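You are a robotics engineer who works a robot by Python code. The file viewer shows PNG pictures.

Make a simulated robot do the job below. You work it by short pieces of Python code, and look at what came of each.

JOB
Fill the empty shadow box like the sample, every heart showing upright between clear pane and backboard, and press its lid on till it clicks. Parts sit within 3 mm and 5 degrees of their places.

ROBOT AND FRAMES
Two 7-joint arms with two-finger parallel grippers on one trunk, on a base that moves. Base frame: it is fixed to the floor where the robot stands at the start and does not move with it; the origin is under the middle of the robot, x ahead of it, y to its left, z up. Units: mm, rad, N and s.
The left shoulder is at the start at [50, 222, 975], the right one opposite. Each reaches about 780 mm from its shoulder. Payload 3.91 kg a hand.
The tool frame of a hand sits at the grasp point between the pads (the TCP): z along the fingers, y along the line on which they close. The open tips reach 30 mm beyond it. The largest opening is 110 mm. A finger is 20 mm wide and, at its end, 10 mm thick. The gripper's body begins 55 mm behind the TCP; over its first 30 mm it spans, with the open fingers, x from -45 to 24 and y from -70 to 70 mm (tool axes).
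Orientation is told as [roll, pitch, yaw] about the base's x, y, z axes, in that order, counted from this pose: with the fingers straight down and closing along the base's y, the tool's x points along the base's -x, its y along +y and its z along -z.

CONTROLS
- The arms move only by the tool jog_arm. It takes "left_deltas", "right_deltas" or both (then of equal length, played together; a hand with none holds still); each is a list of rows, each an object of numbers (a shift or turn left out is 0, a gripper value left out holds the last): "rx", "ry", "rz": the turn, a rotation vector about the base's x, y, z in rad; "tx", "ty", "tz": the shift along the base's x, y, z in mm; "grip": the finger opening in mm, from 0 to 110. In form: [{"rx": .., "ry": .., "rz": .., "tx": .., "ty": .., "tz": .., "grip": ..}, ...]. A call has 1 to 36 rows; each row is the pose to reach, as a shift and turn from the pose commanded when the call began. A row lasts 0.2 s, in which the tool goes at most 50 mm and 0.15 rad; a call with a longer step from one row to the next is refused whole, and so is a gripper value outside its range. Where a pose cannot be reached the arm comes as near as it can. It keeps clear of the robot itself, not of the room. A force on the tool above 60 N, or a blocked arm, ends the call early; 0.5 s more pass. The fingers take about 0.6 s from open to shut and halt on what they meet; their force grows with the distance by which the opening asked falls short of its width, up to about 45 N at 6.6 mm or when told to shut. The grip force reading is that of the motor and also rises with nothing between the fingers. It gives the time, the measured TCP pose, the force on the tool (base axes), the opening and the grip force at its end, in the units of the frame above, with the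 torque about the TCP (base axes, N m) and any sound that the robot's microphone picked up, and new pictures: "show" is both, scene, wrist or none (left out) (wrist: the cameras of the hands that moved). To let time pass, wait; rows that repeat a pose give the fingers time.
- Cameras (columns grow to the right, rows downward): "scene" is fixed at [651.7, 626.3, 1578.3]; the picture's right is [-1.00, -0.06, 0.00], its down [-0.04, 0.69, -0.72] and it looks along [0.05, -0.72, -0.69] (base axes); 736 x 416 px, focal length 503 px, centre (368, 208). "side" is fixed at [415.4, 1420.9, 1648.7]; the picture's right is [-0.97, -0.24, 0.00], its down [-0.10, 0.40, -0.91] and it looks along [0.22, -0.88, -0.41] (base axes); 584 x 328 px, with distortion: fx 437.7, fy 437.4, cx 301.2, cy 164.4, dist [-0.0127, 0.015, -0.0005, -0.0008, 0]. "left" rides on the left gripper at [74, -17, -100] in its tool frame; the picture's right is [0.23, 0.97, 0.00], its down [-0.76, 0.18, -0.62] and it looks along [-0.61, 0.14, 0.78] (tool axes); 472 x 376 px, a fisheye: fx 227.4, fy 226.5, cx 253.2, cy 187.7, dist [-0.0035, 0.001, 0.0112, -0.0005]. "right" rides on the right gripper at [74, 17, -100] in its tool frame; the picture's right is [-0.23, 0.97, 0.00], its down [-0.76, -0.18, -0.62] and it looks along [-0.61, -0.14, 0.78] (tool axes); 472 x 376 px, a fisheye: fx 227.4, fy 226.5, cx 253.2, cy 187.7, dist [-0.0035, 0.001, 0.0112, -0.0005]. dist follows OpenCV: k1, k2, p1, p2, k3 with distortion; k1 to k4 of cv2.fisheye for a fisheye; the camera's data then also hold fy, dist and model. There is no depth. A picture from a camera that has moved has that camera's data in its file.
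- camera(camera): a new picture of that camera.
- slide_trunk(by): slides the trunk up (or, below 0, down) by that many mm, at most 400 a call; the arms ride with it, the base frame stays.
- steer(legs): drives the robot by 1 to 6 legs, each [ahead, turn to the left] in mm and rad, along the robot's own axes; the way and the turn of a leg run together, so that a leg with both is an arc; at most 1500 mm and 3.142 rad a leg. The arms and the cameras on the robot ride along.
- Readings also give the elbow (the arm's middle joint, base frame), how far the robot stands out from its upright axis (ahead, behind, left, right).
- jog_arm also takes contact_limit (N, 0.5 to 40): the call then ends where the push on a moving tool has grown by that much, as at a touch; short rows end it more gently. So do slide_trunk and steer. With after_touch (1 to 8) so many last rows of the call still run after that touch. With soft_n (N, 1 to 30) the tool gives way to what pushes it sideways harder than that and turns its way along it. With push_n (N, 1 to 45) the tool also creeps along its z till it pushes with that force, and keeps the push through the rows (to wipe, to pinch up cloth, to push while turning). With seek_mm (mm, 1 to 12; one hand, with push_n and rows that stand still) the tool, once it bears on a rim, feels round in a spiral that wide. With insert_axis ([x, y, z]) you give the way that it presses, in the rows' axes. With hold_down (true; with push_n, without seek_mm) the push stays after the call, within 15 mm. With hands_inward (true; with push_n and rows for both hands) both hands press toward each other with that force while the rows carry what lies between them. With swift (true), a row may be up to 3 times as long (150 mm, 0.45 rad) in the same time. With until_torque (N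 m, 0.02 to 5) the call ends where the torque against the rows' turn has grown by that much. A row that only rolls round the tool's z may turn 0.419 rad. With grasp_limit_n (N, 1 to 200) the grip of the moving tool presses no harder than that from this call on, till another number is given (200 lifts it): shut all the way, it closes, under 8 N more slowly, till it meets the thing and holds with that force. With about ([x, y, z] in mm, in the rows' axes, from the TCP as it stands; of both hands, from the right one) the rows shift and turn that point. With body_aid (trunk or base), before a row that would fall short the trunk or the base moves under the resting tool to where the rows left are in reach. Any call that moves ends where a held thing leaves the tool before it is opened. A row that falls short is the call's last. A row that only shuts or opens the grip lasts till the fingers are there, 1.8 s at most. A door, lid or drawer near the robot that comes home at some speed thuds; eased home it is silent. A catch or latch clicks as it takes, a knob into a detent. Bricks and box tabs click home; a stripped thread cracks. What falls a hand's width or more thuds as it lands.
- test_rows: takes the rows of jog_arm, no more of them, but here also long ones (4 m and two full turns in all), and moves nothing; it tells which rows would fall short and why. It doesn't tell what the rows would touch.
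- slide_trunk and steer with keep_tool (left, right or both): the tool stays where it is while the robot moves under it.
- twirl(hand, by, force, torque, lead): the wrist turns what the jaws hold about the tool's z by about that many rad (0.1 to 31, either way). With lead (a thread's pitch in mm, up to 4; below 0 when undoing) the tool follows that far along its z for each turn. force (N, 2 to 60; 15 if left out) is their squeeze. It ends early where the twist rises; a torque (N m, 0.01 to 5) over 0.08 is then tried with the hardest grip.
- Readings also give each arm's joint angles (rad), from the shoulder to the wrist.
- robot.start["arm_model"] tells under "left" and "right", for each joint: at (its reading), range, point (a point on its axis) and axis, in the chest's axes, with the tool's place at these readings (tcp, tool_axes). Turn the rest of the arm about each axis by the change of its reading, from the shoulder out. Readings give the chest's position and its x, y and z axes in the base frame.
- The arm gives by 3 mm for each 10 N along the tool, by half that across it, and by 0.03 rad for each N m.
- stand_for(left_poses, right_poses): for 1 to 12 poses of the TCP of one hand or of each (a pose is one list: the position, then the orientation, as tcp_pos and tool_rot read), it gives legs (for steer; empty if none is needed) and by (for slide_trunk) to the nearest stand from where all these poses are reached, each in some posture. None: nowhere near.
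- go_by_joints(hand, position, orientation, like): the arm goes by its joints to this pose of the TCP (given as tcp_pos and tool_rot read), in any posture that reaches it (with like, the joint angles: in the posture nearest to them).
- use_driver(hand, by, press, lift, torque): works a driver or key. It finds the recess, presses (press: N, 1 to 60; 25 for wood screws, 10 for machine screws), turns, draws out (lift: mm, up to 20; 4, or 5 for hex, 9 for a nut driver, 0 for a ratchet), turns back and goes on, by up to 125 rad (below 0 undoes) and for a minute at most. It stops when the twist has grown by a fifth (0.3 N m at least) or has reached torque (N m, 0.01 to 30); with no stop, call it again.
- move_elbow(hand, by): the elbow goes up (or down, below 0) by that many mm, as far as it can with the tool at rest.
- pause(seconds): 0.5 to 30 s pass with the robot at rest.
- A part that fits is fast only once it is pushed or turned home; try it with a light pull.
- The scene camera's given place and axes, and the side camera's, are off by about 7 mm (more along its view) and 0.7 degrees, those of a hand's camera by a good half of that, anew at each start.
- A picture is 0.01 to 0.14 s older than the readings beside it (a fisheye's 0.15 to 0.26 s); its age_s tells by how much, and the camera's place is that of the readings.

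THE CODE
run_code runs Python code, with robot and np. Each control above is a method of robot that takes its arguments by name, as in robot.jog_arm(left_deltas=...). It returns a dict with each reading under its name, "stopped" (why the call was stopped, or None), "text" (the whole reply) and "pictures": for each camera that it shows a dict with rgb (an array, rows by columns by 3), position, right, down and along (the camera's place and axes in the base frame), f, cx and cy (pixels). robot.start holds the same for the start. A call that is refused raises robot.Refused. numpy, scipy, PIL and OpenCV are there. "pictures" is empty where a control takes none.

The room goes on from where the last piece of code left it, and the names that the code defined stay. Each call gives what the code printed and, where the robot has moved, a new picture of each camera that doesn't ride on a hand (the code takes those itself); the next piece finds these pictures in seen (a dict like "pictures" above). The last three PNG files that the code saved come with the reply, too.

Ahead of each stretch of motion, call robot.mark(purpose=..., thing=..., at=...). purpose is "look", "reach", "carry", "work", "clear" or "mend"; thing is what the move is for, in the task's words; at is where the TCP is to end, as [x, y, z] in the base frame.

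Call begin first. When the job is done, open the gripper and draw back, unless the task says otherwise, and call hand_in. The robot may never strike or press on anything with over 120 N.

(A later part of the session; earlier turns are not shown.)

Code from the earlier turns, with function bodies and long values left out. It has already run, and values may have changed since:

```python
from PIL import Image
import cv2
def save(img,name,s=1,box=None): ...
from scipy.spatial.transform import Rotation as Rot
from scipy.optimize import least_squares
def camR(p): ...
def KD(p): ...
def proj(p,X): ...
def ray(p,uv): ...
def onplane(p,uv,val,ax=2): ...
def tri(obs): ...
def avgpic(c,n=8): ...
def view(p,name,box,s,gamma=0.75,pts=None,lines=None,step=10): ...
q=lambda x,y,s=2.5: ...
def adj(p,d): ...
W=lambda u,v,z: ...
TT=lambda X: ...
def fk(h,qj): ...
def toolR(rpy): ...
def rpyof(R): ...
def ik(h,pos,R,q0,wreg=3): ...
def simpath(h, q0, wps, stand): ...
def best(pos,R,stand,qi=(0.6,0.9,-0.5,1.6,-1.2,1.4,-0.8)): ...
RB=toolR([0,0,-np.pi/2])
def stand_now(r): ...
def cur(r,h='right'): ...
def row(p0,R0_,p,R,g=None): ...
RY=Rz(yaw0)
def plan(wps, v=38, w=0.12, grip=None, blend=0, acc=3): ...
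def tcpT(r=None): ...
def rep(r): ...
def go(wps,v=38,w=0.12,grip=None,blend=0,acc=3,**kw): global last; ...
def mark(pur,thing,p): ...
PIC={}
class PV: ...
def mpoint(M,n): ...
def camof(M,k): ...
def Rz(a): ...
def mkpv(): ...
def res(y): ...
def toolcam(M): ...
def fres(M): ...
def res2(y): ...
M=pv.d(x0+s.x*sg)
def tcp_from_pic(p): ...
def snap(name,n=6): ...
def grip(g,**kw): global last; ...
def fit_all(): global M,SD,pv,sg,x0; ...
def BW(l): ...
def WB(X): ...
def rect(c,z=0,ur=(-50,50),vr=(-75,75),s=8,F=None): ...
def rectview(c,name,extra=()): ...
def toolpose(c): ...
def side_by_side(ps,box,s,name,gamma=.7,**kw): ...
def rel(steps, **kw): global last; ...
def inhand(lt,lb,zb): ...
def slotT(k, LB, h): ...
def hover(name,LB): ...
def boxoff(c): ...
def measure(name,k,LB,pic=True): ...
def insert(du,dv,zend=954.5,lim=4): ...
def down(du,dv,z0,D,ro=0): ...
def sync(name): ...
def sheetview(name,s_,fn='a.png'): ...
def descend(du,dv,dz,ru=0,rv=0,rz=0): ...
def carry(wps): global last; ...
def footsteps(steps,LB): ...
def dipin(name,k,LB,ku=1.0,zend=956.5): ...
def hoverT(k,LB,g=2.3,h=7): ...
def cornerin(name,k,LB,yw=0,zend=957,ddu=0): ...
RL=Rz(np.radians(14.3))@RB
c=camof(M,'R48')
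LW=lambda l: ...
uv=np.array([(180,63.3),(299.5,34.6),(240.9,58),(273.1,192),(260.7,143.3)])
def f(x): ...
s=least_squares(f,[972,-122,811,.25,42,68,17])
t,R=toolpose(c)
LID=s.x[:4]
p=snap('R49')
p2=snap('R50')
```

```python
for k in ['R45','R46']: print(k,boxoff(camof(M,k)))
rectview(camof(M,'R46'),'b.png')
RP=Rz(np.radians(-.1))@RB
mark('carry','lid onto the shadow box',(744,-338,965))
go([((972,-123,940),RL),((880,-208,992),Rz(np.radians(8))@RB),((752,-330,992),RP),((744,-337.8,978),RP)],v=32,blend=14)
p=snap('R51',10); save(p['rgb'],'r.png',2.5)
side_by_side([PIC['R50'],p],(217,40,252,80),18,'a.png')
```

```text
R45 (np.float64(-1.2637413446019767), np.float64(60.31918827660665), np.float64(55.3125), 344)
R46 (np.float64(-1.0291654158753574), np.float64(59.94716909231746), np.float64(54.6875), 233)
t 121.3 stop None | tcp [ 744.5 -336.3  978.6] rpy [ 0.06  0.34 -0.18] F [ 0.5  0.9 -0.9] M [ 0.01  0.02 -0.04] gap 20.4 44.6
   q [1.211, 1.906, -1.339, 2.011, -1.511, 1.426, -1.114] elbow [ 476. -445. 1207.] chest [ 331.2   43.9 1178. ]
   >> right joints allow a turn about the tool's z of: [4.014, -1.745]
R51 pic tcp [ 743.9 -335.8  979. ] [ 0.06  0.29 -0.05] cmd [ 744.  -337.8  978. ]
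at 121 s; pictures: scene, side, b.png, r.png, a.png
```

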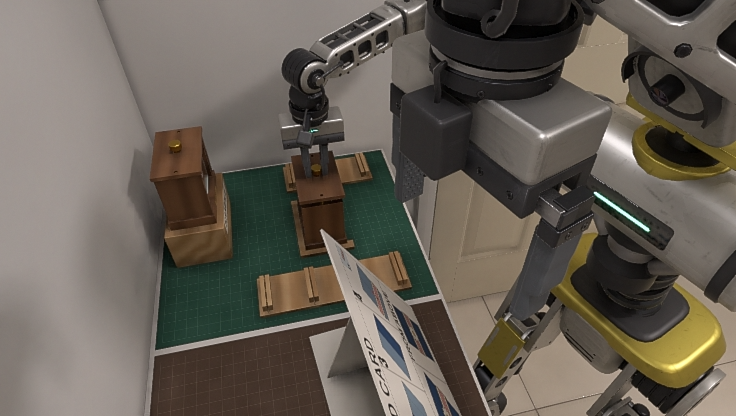

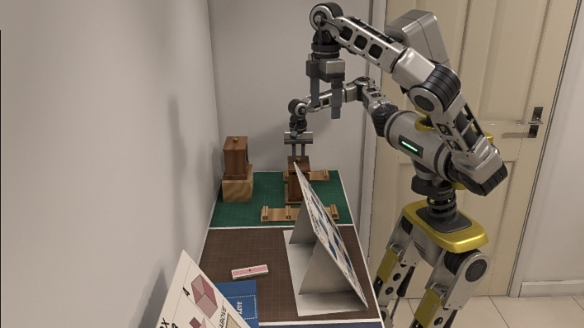

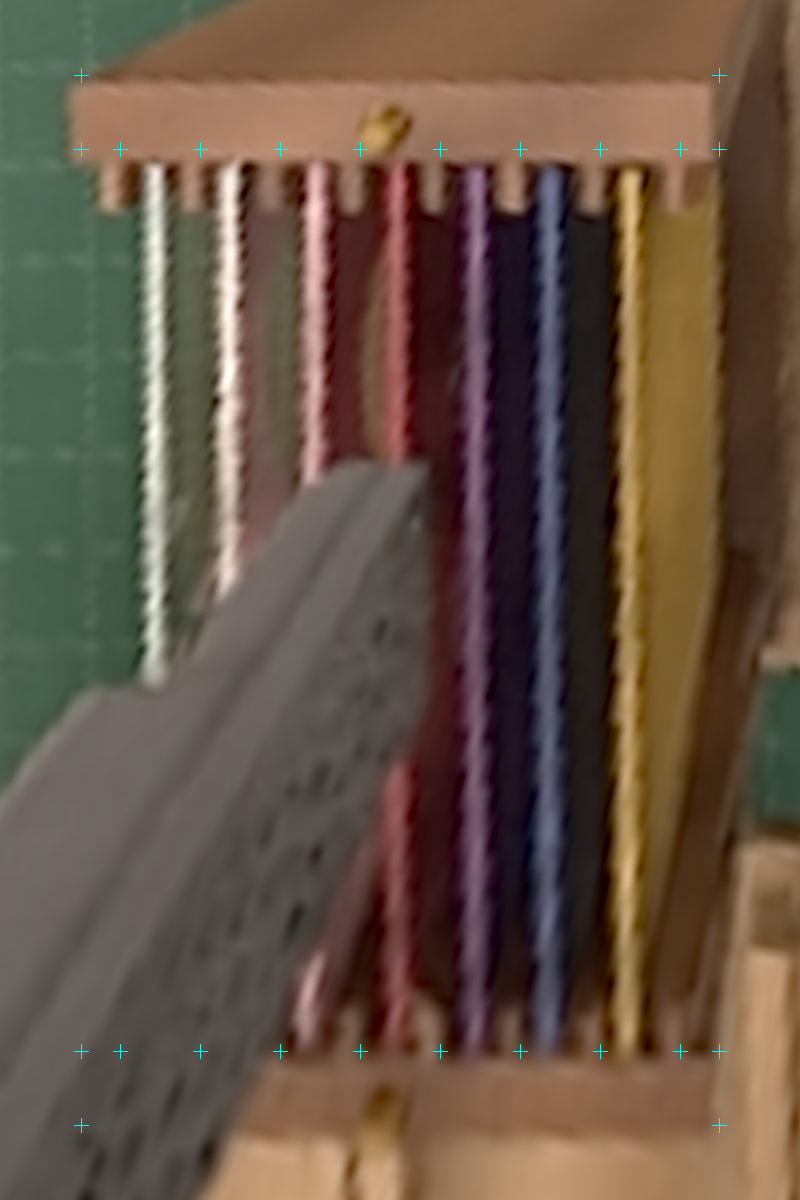

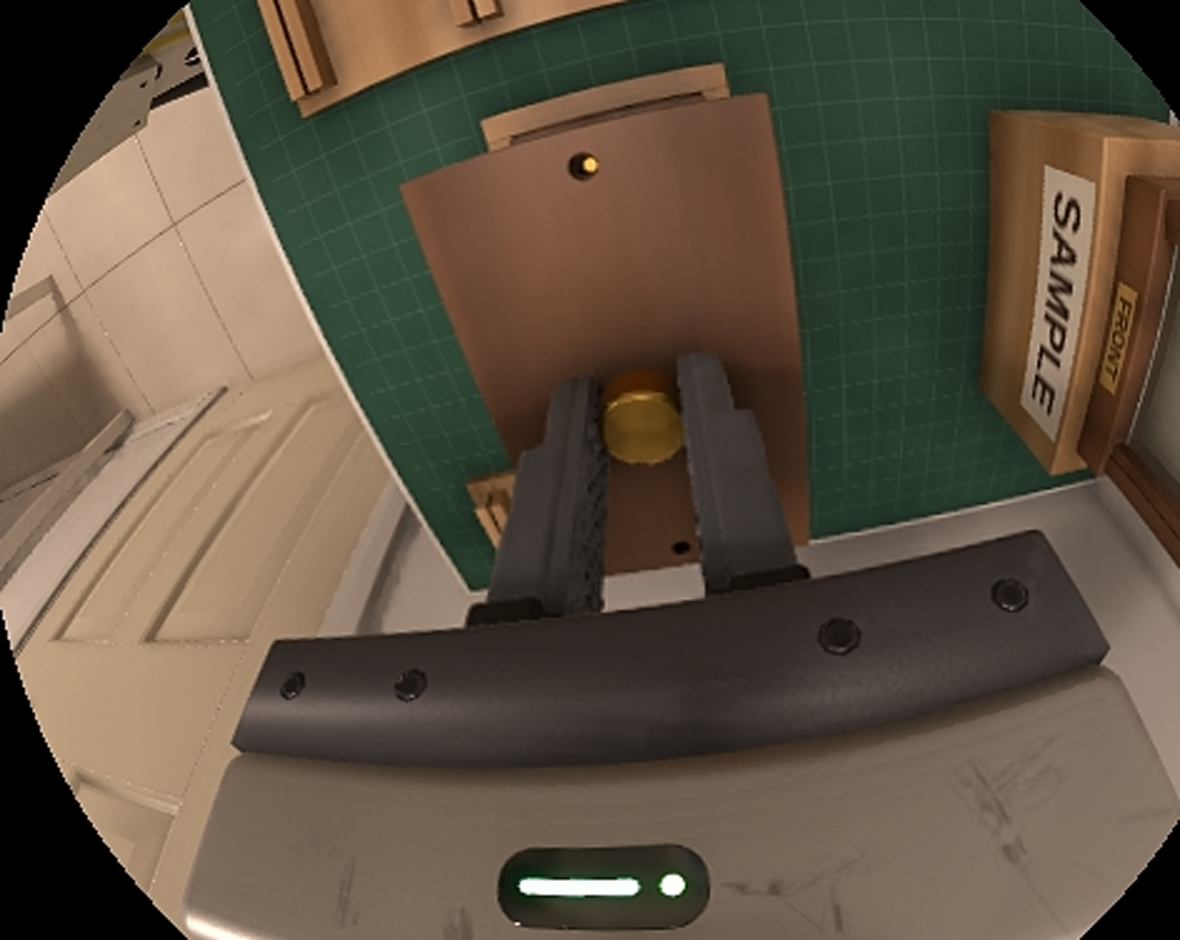

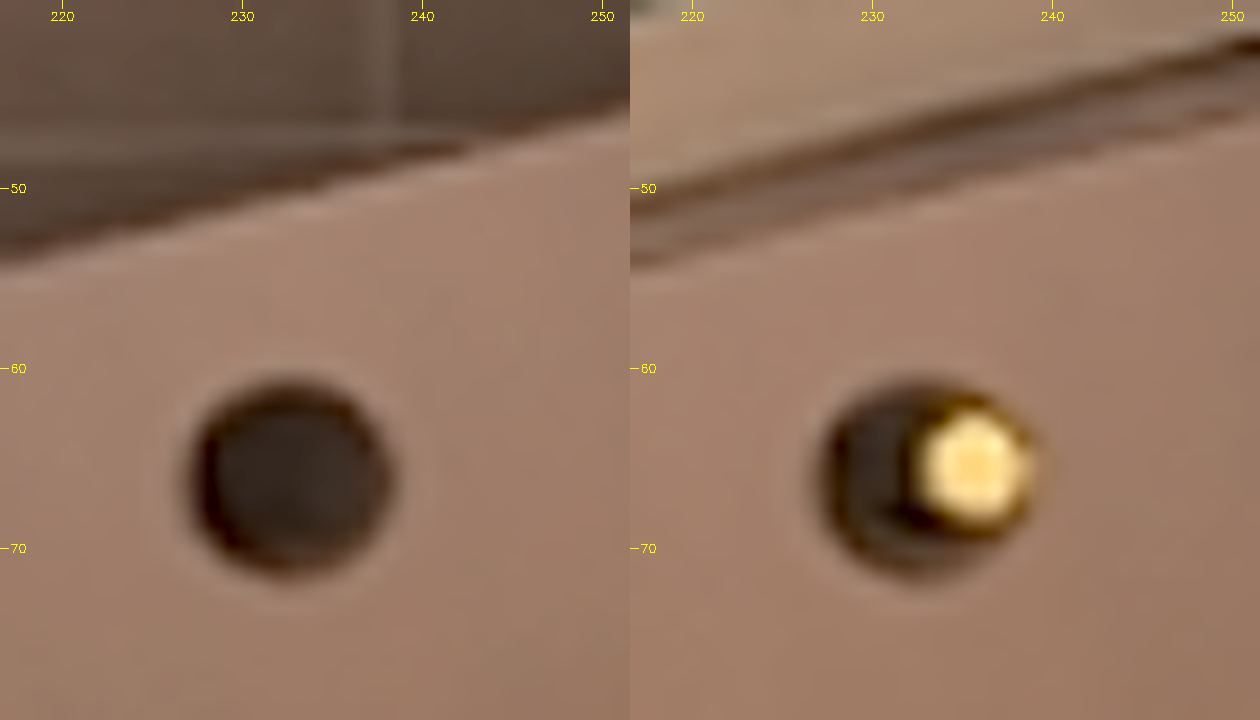

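```python
c=camof(M,'R51'); t,R=toolpose(c)
def darkc(p,u,v,r):
    u,v=int(round(u)),int(round(v)); a=p['rgbf'][v-r:v+r+1,u-r:u+r+1,0]; bg=np.median(np.r_[a[0],a[-1],a[:,0],a[:,-1]]); w=np.clip((bg-a)/(bg-a.min())-.15,0,.6)
    Y,X=np.mgrid[v-r:v+r+1,u-r:u+r+1]; return np.array([(X*w).sum(),(Y*w).sum()])/w.sum()
hn=darkc(PIC['R50'],232.7,66.3,8); hf=darkc(PIC['R51'],272,218.6,5); print(hn,hf,darkc(PIC['R50'],272,218.6,5))
uv=np.array([q(400,186),q(768,93),hn,hf,q(808,545)])
def f(x):
    L=np.array([[-42.7,69.9,0],[42.7,69.9,0],[0,61,0],[0,-61,0],[42.7,-69.9,0]])
    return ((proj(c,(Rot.from_rotvec(x[3:6]).apply(L)+x[:3])@RY.T)-uv)*np.array([1,1,3,3,1])[:,None]).ravel()
s=least_squares(f,[744,-337,945,0,0,0]); print(s.x[:3],np.degrees(s.x[3:]),s.fun,'tcp',TT(t))
zl=s.x[2]
HN=TT(onplane(c,hn,zl)); HF=TT(onplane(c,hf,zl)); PN=TT(onplane(c,(235.7,65.4),930)); print(HN,HF,PN,PN-HN,'lid yaw',np.degrees(np.arctan2(HF[0]-HN[0],HN[1]-HF[1])))
# mat registration R46 -> R51
TW=lambda l:np.atleast_2d(l)@RY.T
def matimg(cc):
    a,_=rect(cc,802,(570,1060),(-560,-215),2,TW); m=((a[...,1]>a[...,0]*1.2)&(a[...,1]>25)).astype(np.uint8); m=cv2.erode(m,np.ones((15,15),np.uint8))
    g=a[...,1]; g=cv2.GaussianBlur(g,(0,0),1.8)-cv2.GaussianBlur(g,(0,0),5); return np.clip(g,-4,4).astype(np.float32),m
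def matreg(ca,cb):
    A,ma=matimg(ca);B,mb=matimg(cb); m=ma*mb
    cc,w=cv2.findTransformECC(A*m,B*m,np.eye(2,3,dtype=np.float32),cv2.MOTION_EUCLIDEAN,(3,100,1e-6),m,1)
    p0=np.array([(744-570)*2,(-215+337)*2,1]); d=(w@p0-p0[:2])/2
    return cc,-np.degrees(np.arctan2(w[1,0],w[0,0])),d*[1,-1]
c46=camof(M,'R46'); print('mat R46->R51',matreg(c46,c))
for k in ['R45','R46']:
    a,ff=rect(camof(M,k),z=2.5,ur=(-10,10),vr=(-72,72)); Image.fromarray(np.clip(np.hstack([a[:180],a[-180:]])*1.5,0,255).astype(np.uint8)).resize((960,540),Image.BICUBIC).save(k+'.png')
rectview(camof(M,'R45'),'R45.png')
```

```text
[232.49   66.184] [272.065 218.621] [272.042 218.611]
[ 743.733 -335.915  948.304] [ 0.334 -1.064 -0.329] [-0.465 -0.564 -0.38   0.032  0.179  0.19   0.05  -0.104  0.146  0.251] tcp [ 743.817 -336.077  979.207]
[ 744.014 -274.913  948.304] [ 743.412 -396.575  948.304] [ 743.843 -276.961  930.   ] [ -0.171  -2.048 -18.304] lid yaw -0.28346851895855274
mat R46->R51 (0.7981430928716747, np.float32(0.07279636), array([0.226, 0.562]))
at 121 s; pictures: R46.png, R45.png
```

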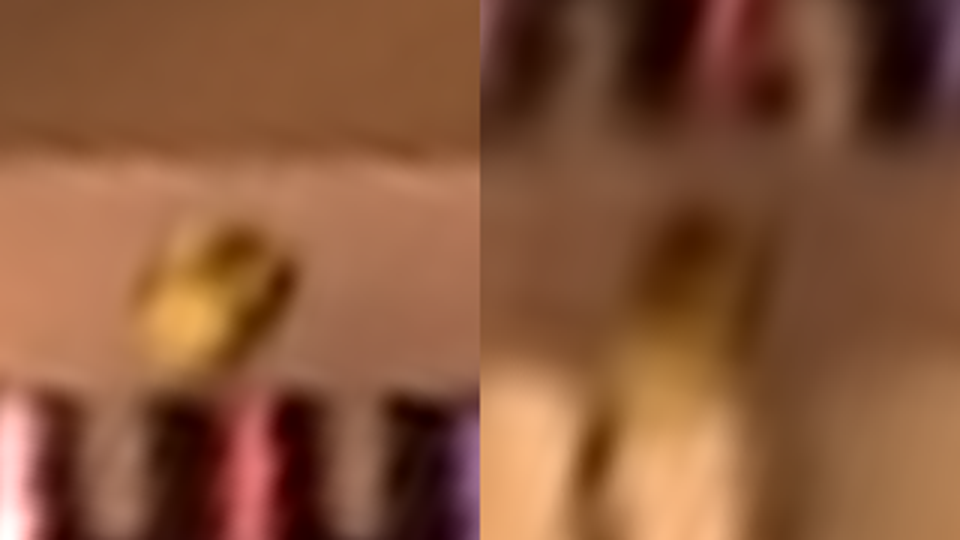

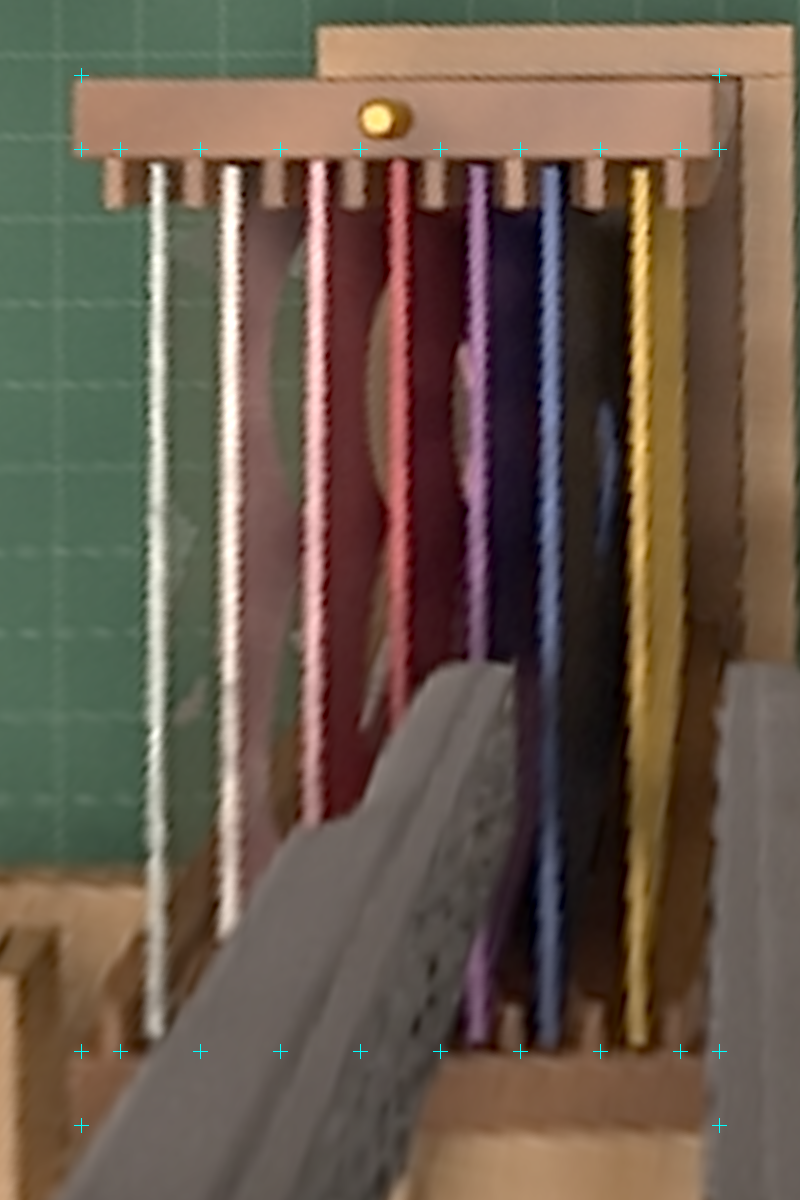

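```python
rel([(0,-.9,-3,0,0,0),(0,-1.6,-6.2,0,0,-.03),(0,-1.6,-7.2,0,0,-.03)])
p=snap('R52',10)
def lidmeas(name):
    c=camof(M,name); t,R=toolpose(c); p=PIC[name]
    a=p['rgbf'][58:75,224:243]; w=np.clip(a[...,1]-165,0,40); Y,X=np.mgrid[58:75,224:243]
    pin=np.array([(X*w).sum(),(Y*w).sum()])/max(w.sum(),1e-6)
    zl=TT(t)[2]-32; HN=TT(onplane(c,hn,zl)); HF=TT(onplane(c,darkc(p,272,218.6,5),zl)); PN=TT(onplane(c,pin,930.3))
    print('pin px',pin,w.sum(),'offset',PN-HN,'lid yaw',np.degrees(np.arctan2(HF[0]-HN[0],HN[1]-HF[1])),'mat',matreg(c46,c))
lidmeas('R51');lidmeas('R52')
side_by_side([PIC['R51'],p],(217,40,252,80),18,'a.png')
```

```text
t 122.4 stop None | tcp [ 743.4 -339.3  970.6] rpy [-0.06  0.29 -0.18] F [ 0.  -0.5 -1.2] M [-0.01 -0.03  0.  ] gap 20.4 44.8
   q [1.201, 1.906, -1.356, 2.0, -1.518, 1.4, -1.124] elbow [ 476. -445. 1207.] chest [ 331.2   44.7 1175.9]
   >> right joints allow a turn about the tool's z of: [4.014, -1.745]
R52 pic tcp [ 744.5 -339.9  971.4] [ 0.05  0.3  -0.15] cmd [ 744.  -339.4  970.8]
pin px [235.716  65.414] 531.3 offset [  0.004  -1.904 -16.907] lid yaw -0.2834685189585372 mat (0.7981430928716747, np.float32(0.07279636), array([0.226, 0.562]))
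pin px [233.559  62.117] 187.1 offset [ 0.112  1.279 -9.328] lid yaw -0.35647611794860834 mat (0.7928819661068023, np.float32(-0.02902645), array([0.867, 0.547]))
at 122 s; pictures: scene, side, a.png
```

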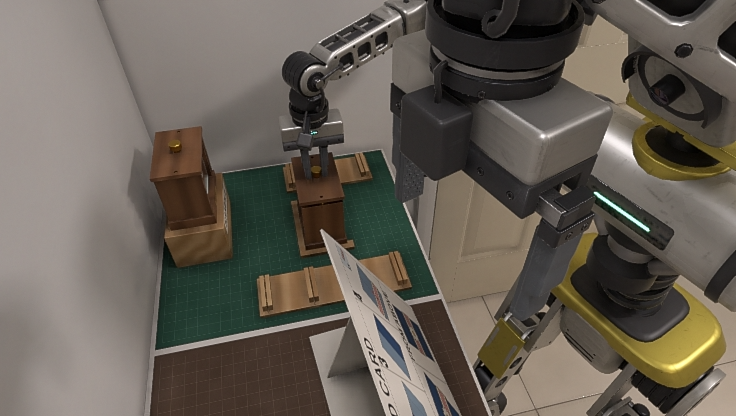

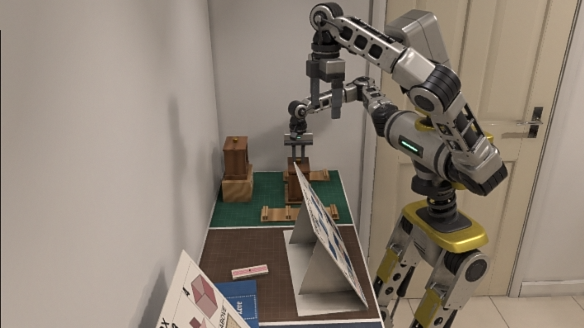

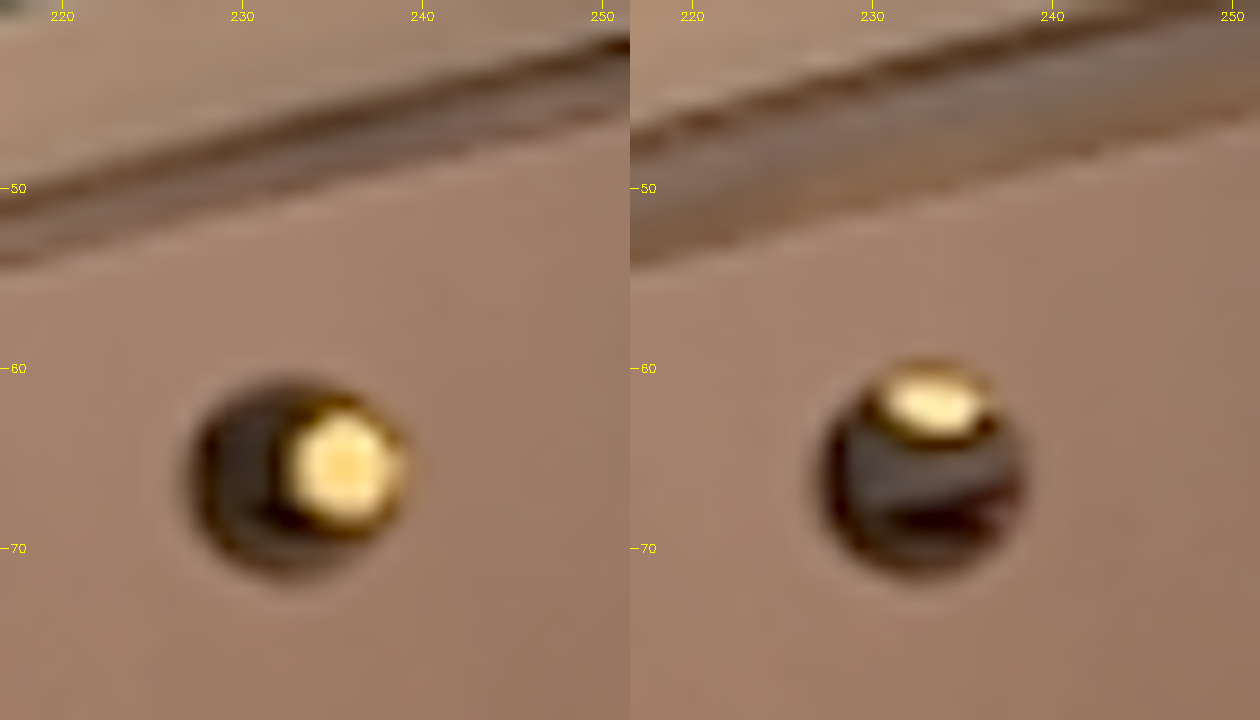

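```python
rel([(0,1.2,-.2),(0,2.0,-.5)])
p=snap('R53',10); lidmeas('R53')
side_by_side([PIC['R52'],p],(217,40,252,80),18,'a.png')
```

```text
t 123.0 stop None | tcp [ 743.7 -337.1  969.9] rpy [-0.06  0.29 -0.07] F [ 0.2 -0.4 -1.3] M [0.02 0.   0.04] gap 20.4 45.3
   q [1.199, 1.904, -1.358, 2.007, -1.52, 1.398, -1.117] elbow [ 476. -445. 1207.] chest [ 331.3   44.8 1175.9]
   >> right joints allow a turn about the tool's z of: [4.014, -1.745]
R53 pic tcp [ 743.1 -337.8  972.2] [-0.11  0.27 -0.16] cmd [ 744.  -337.4  970.3]
pin px [233.791  63.502] 673.5 offset [ -0.063   0.289 -10.123] lid yaw -0.3929590957912008 mat (0.7097740744608827, np.float32(-0.032740645), array([-0.543,  0.371]))
at 123 s; pictures: scene, side, a.png
```

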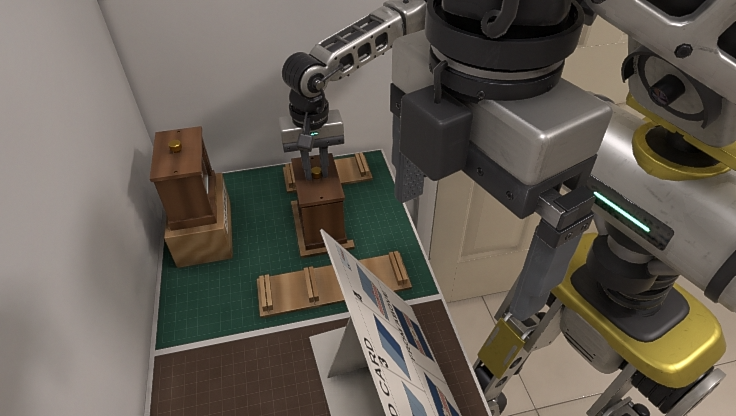

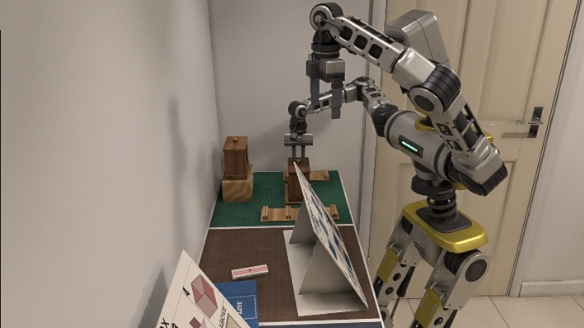

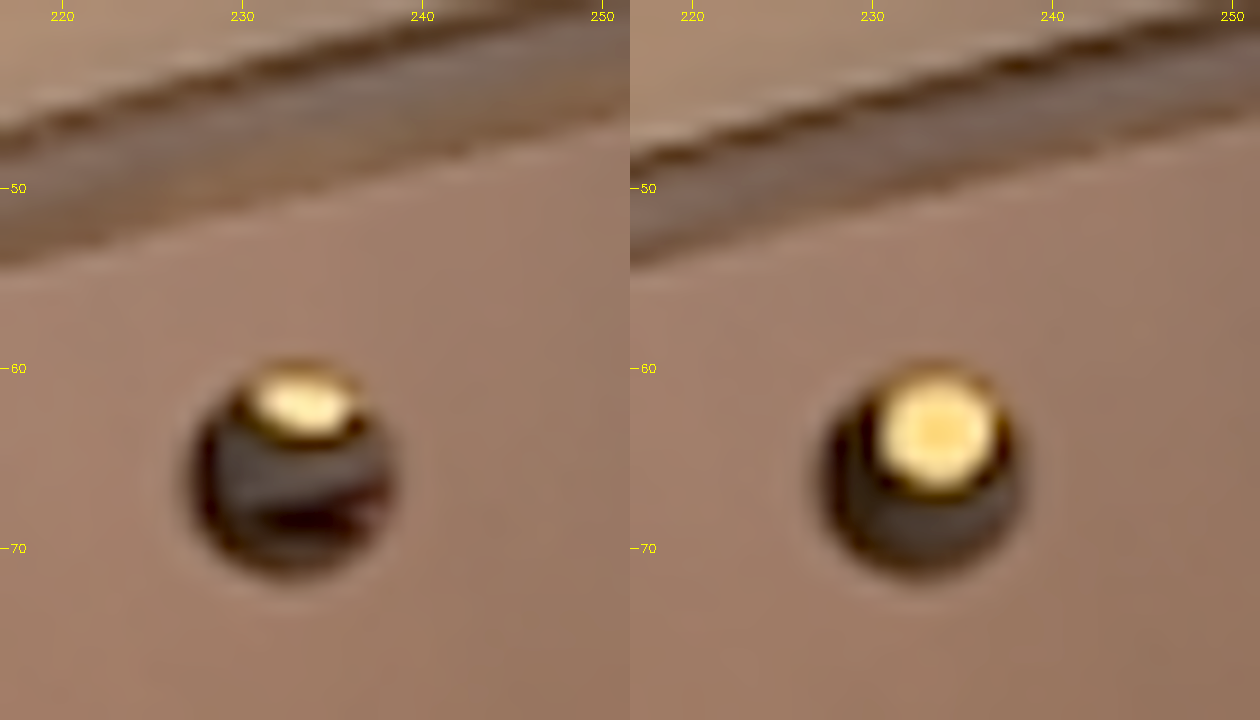

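```python
rel([(0,.2,-z) for z in np.arange(1.5,13,1.5)],contact_limit=6)
p=snap('R54',10); lidmeas('R54')
side_by_side([PIC['R53'],p],(217,40,252,80),18,'a.png')
S4=avgpic('scene'); view(S4,'b.png',(280,140,365,260),9)
```

```text
t 124.9 stop stopped in row 7 (right hand): the force on the tool changed by as much as was asked; the commanded pose now lies on the row's line, as far along as the tool got | tcp [ 744.  -335.6  965. ] rpy [-0.06  0.52 -0.13] F [-0.1 -1.2  0.9] M [-0.    0.05 -0.04] gap 20.4 44.9
   q [1.189, 1.895, -1.365, 2.002, -1.525, 1.386, -1.114] elbow [ 486. -442. 1209.] chest [ 331.3   44.8 1175.9]
   >> right joints allow a turn about the tool's z of: [4.014, -1.745]
   >> stopped in row 7 (right hand): the force on the tool changed by as much as was asked; the commanded pose now lies on the row's line, as far along as the tool got
R54 pic tcp [ 743.8 -335.7  966.3] [-0.13  0.45 -0.08] cmd [ 744.  -335.6  965. ]
pin px [233.442  66.158] 768.19995 offset [ 0.001 -0.608 -4.207] lid yaw -0.3171976025263598 mat (0.7329660224699812, np.float32(0.02209125), array([0.544, 1.121]))
at 125 s; pictures: scene, side, a.png, b.png
```

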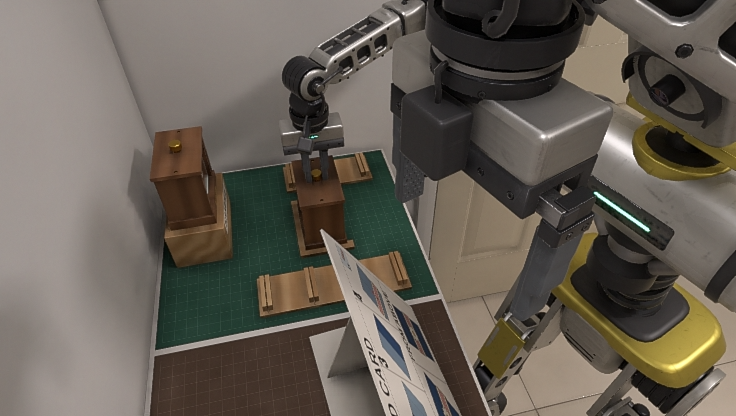

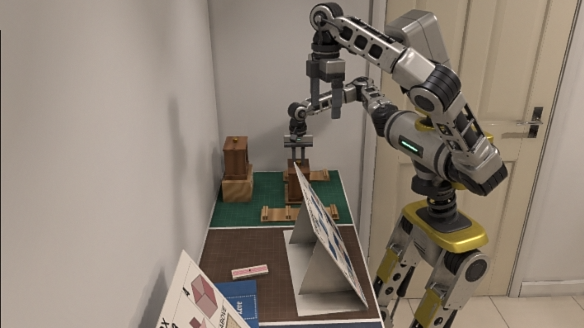

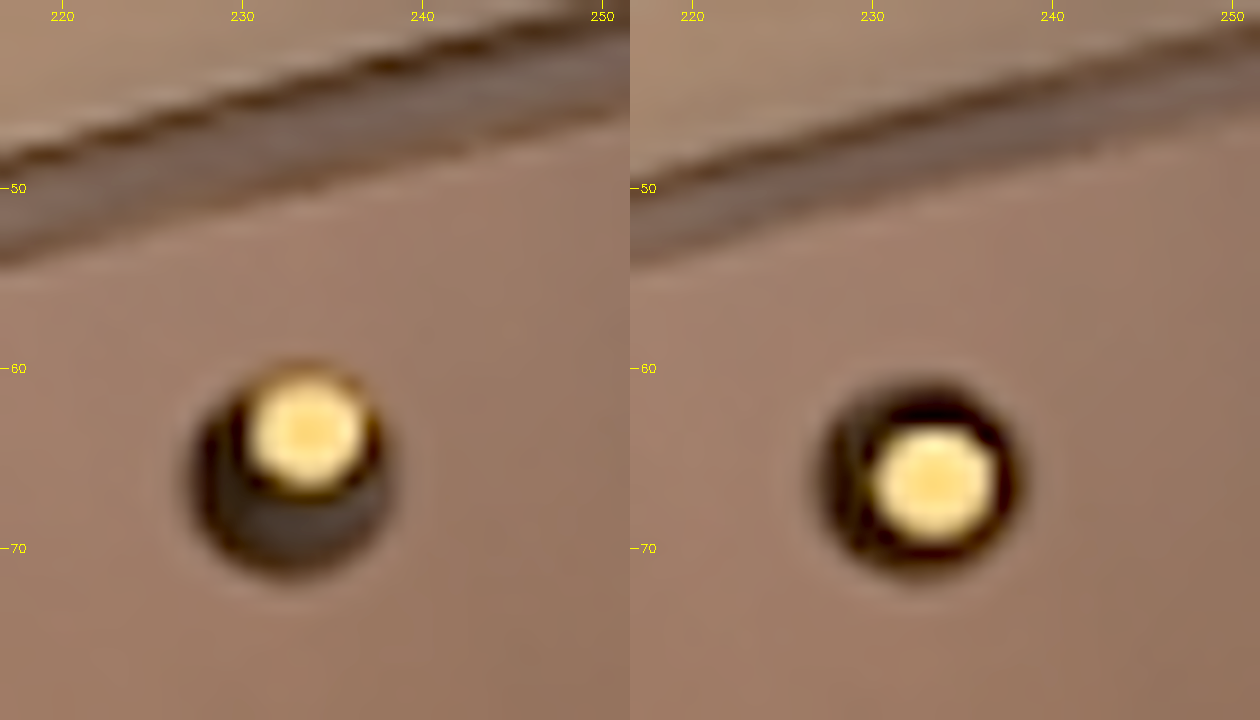

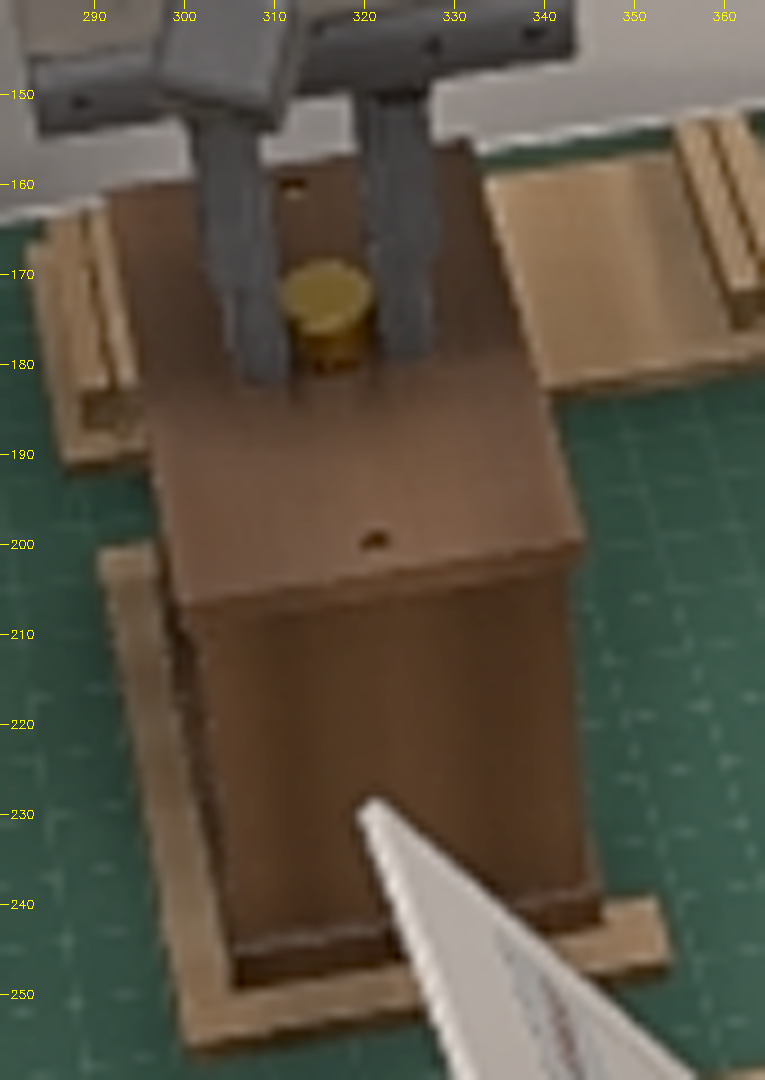

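```python
mark('work','press the lid on till it clicks',(744,-336,962))
last=robot.jog_arm(right_deltas=[{}]*7,push_n=25); rep(last)
p=snap('R55',10); lidmeas('R55')
side_by_side([PIC['R54'],p],(217,40,252,80),18,'a.png')
S5=avgpic('scene'); side_by_side([S4,S5],(285,145,355,255),9,'b.png')
```

```text
t 126.5 stop None | tcp [ 743.3 -337.5  964. ] rpy [-0.06 -0.74 -0.3 ] F [-1.4 -3.2 23.4] M [-0.1   0.02 -0.02] gap 20.4 45.4
   q [1.183, 1.904, -1.374, 2.009, -1.534, 1.354, -1.114] elbow [ 482. -445. 1212.] chest [ 329.    45.4 1178.2]
   >> right_mean force: [0.96, -2.56, 19.2]
   >> right joints allow a turn about the tool's z of: [4.014, -1.745]
   >> heard: snap
R55 pic tcp [ 744.5 -336.9  963.9] [-0.05 -0.64 -0.32] cmd [ 744.  -335.6  965. ]
pin px [232.06  66.04] 801.39996 offset [-0.404 -0.053 -1.782] lid yaw -0.5360571073099722 mat (0.7925397990141311, np.float32(-0.08581112), array([1.014, 0.53 ]))
at 127 s; pictures: scene, side, a.png, b.png
```

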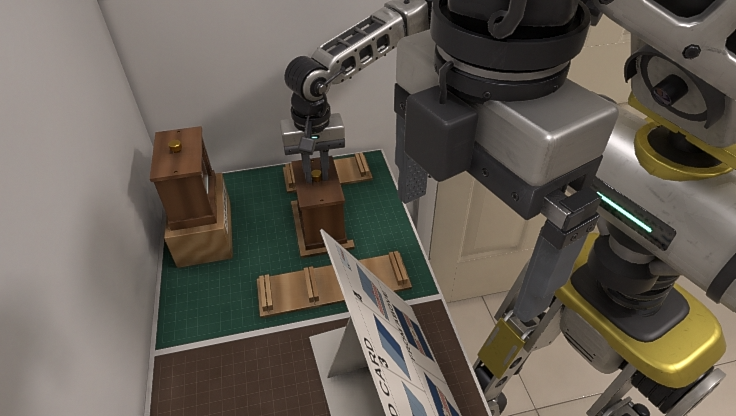

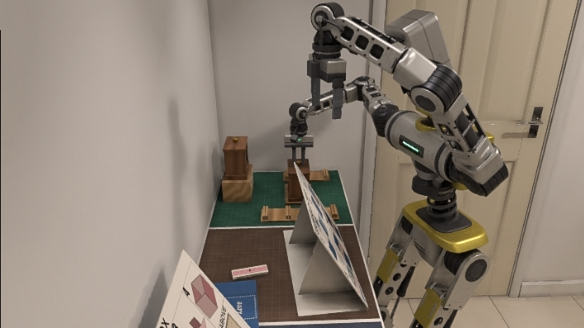

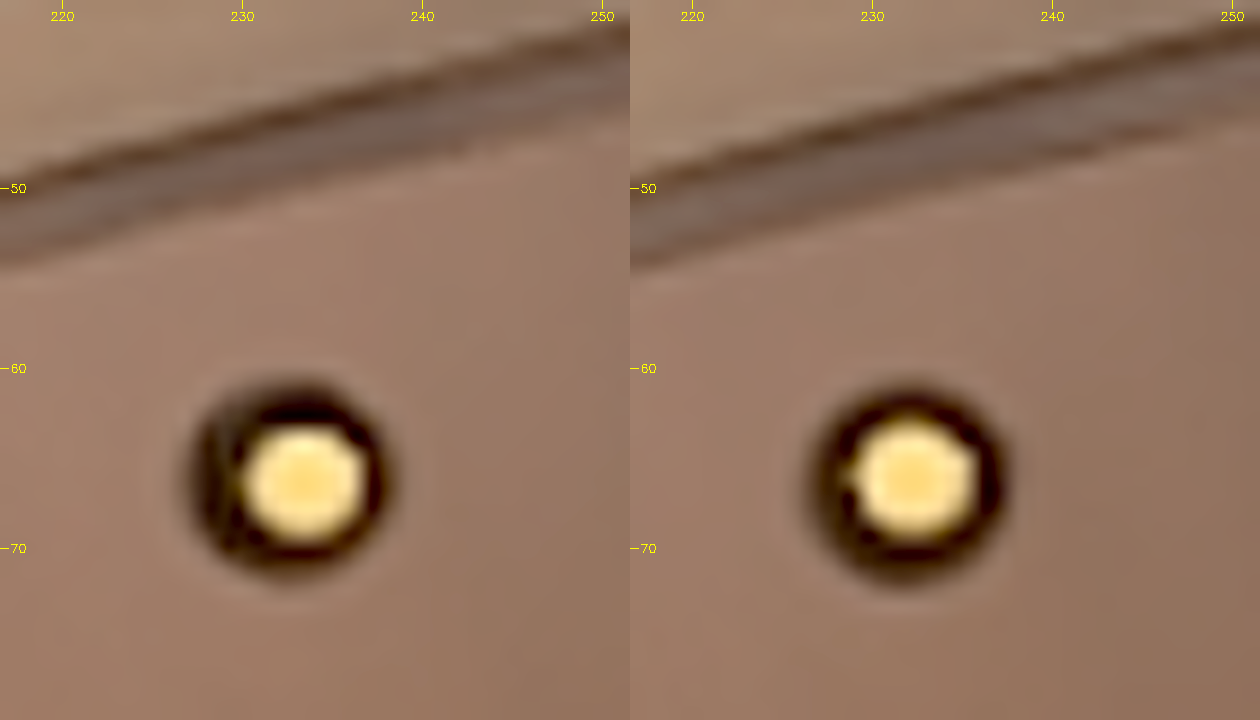

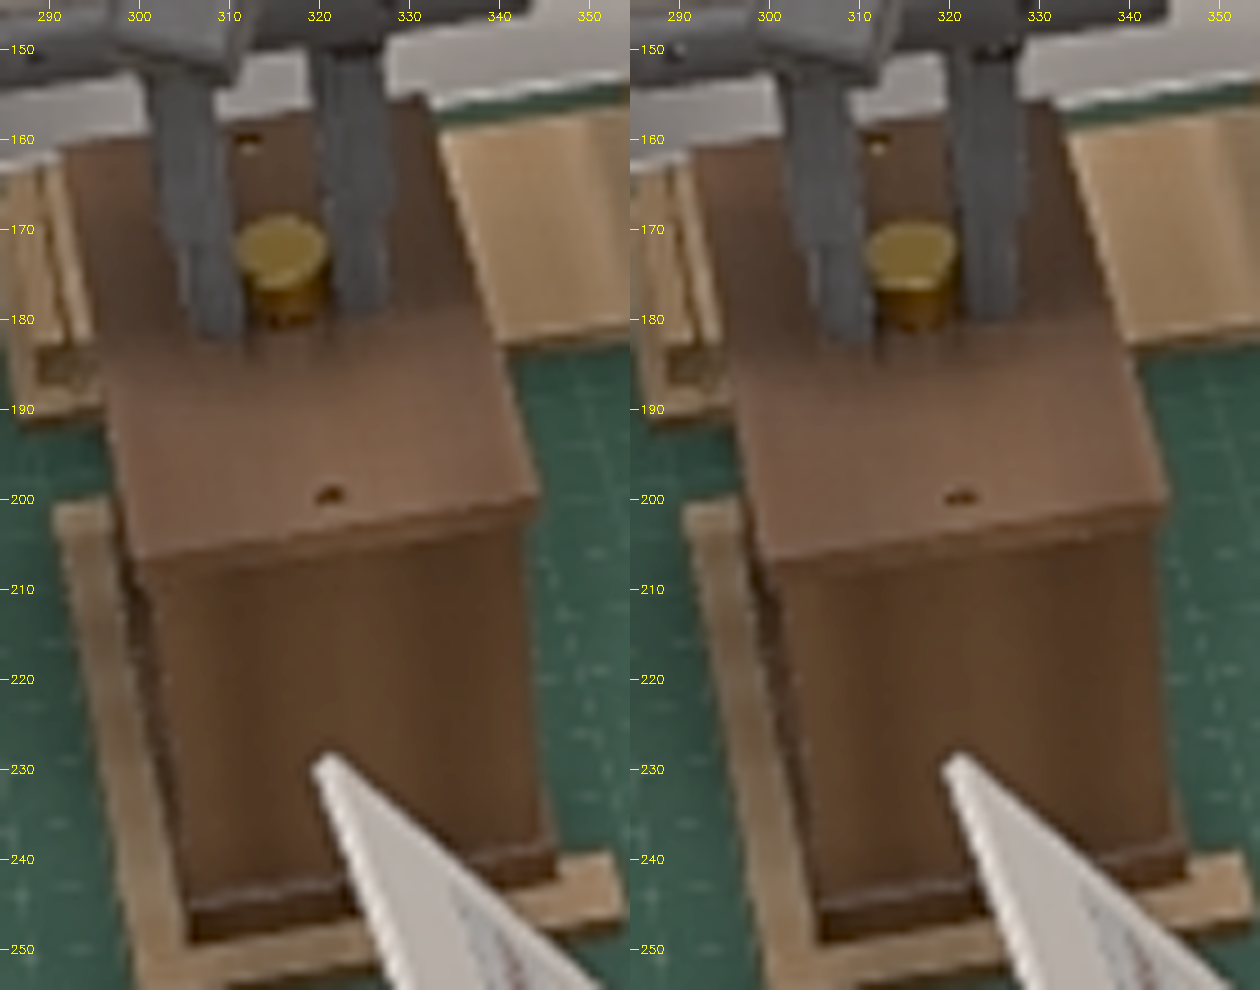

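```python
mark('work','check the lid with a light pull',(744,-336,965))
last=robot.jog_arm(right_deltas=[{'tz':z} for z in (.6,1.2,1.8,1.8,1.8,1.8)]); rep(last)
p=snap('R56',10); lidmeas('R56')
side_by_side([PIC['R55'],p],(217,40,252,80),18,'a.png')
```

```text
t 127.8 stop None | tcp [ 743.3 -337.6  964. ] rpy [-0.   -0.74 -0.24] F [-0.6 -1.9 20.4] M [-0.07  0.    0.  ] gap 20.4 45.3
   q [1.182, 1.906, -1.374, 2.009, -1.532, 1.353, -1.115] elbow [ 479. -443. 1207.] chest [ 329.2   45.6 1178.2]
   >> right_mean force: [0.01, -1.86, 19.46]
   >> right joints allow a turn about the tool's z of: [4.014, -1.745]
R56 pic tcp [ 744.4 -337.   963.8] [ 0.06 -0.64 -0.31] cmd [ 744.  -335.6  965. ]
pin px [232.054  66.052] 830.9 offset [-0.405 -0.052 -1.743] lid yaw -0.5225297473945414 mat (0.7956834054163403, np.float32(-0.08817862), array([0.959, 0.484]))
at 128 s; pictures: scene, side, a.png
```

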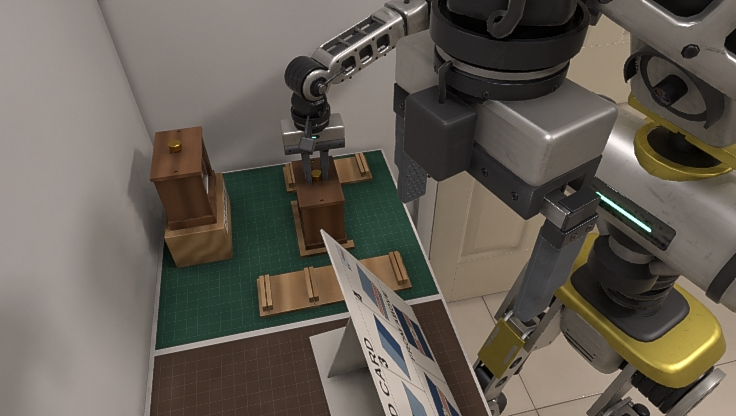

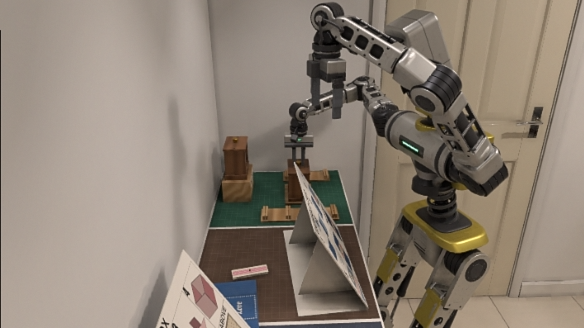

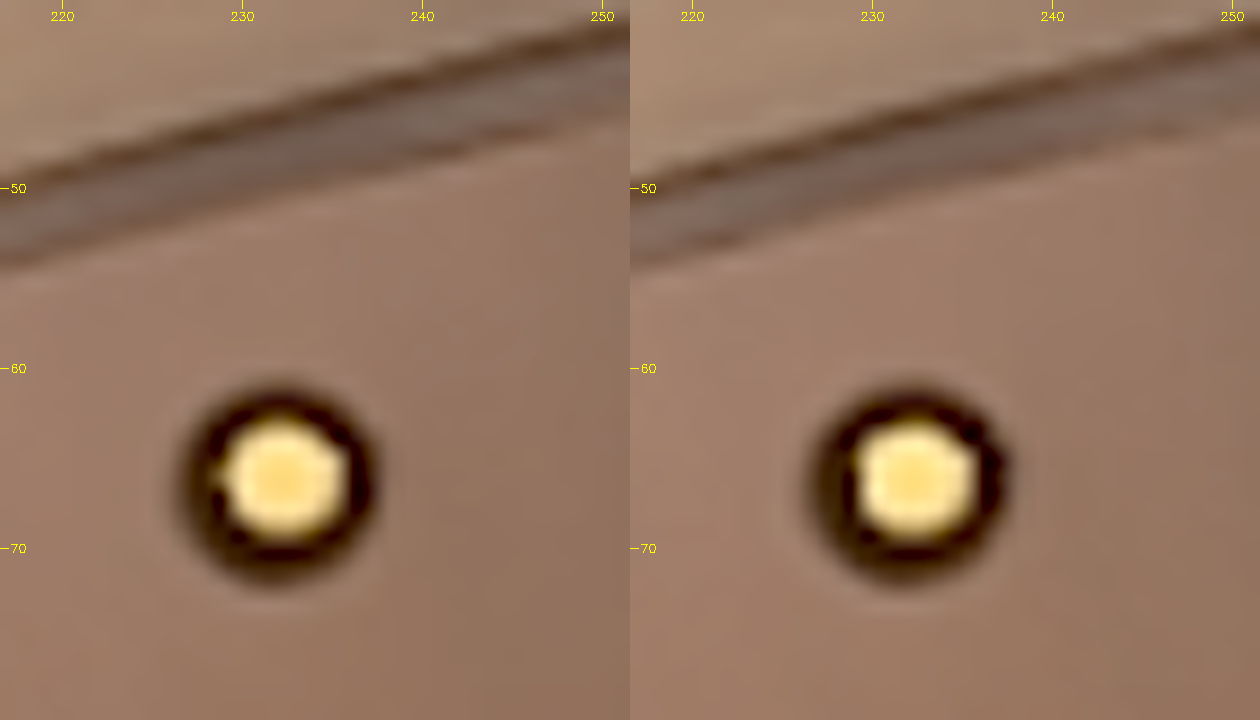

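```python
last=robot.jog_arm(right_deltas=[{'tz':z} for z in (3,6,8,9.3,9.3,9.3)]); rep(last)
p=snap('R57',10); lidmeas('R57')
side_by_side([PIC['R56'],p],(217,40,252,80),18,'a.png')
```

```text
t 129.1 stop None | tcp [ 743.3 -337.7  964.1] rpy [ 0.17 -0.52 -0.24] F [ 2.6 -0.4 -0.1] M [-0.03 -0.25  0.01] gap 20.4 45.0
   q [1.182, 1.909, -1.37, 2.014, -1.529, 1.354, -1.115] elbow [ 478. -442. 1213.] chest [ 331.2   44.9 1177. ]
   >> right_mean force: [1.44, -0.55, -0.32]
   >> right joints allow a turn about the tool's z of: [4.014, -1.745]
R57 pic tcp [ 743.6 -337.7  962.6] [ 0.15 -0.56 -0.18] cmd [ 744.  -335.6  965. ]
pin px [232.256  66.044] 868.3 offset [-0.165  0.055 -0.545] lid yaw -0.3446938247043832 mat (0.7185160555792303, np.float32(0.01318568), array([ 0.085, -0.062]))
at 129 s; pictures: scene, side, a.png
```

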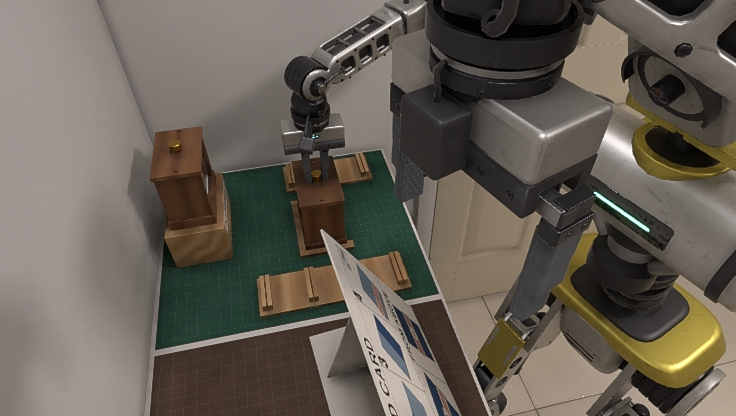

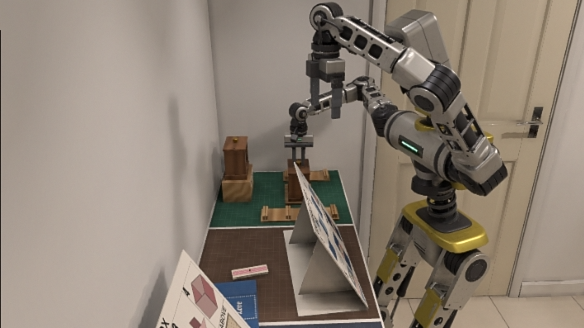

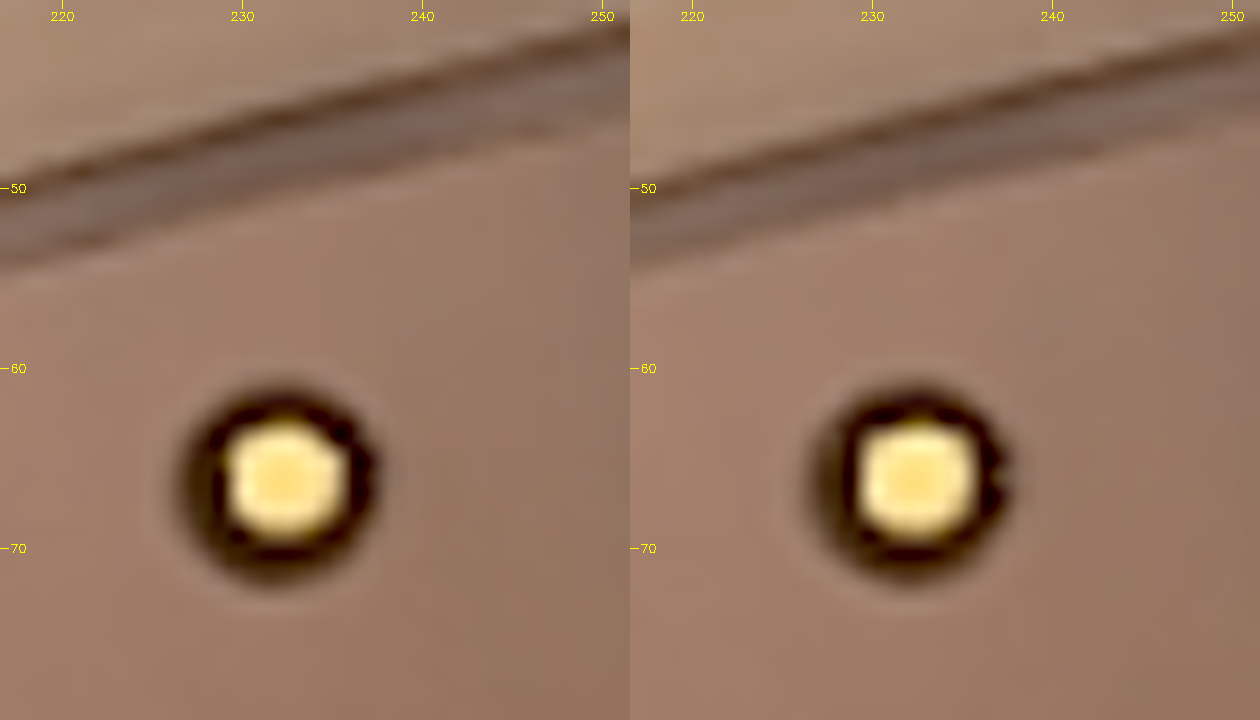

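```python
rel([(.3,0,.8),(.5,0,1.5),(.5,0,1.5),(.5,0,1.5),(.5,0,1.5)])
p=snap('R58',10); lidmeas('R58')
side_by_side([PIC['R57'],p],(217,40,252,80),18,'a.png')
```

```text
t 130.2 stop None | tcp [ 746.  -336.8  963.7] rpy [ 0.17 -0.23 -0.13] F [ 0.3 -0.7 -4.6] M [-0.05 -0.06  0.04] gap 20.4 44.7
   q [1.18, 1.904, -1.365, 2.011, -1.525, 1.365, -1.115] elbow [ 480. -441. 1213.] chest [ 331.2   44.7 1177. ]
   >> right_mean force: [0.68, -0.31, -4.81]
   >> right joints allow a turn about the tool's z of: [4.014, -1.745]
R58 pic tcp [ 745.3 -336.6  963.6] [ 0.07 -0.13 -0.06] cmd [ 744.5 -335.6  966.5]
pin px [232.289  66.078] 827.7 offset [-0.264 -0.073 -1.469] lid yaw -0.2997485220222104 mat (0.7517519452165394, np.float32(-0.009760571), array([1.224, 0.043]))
at 130 s; pictures: scene, side, a.png
```

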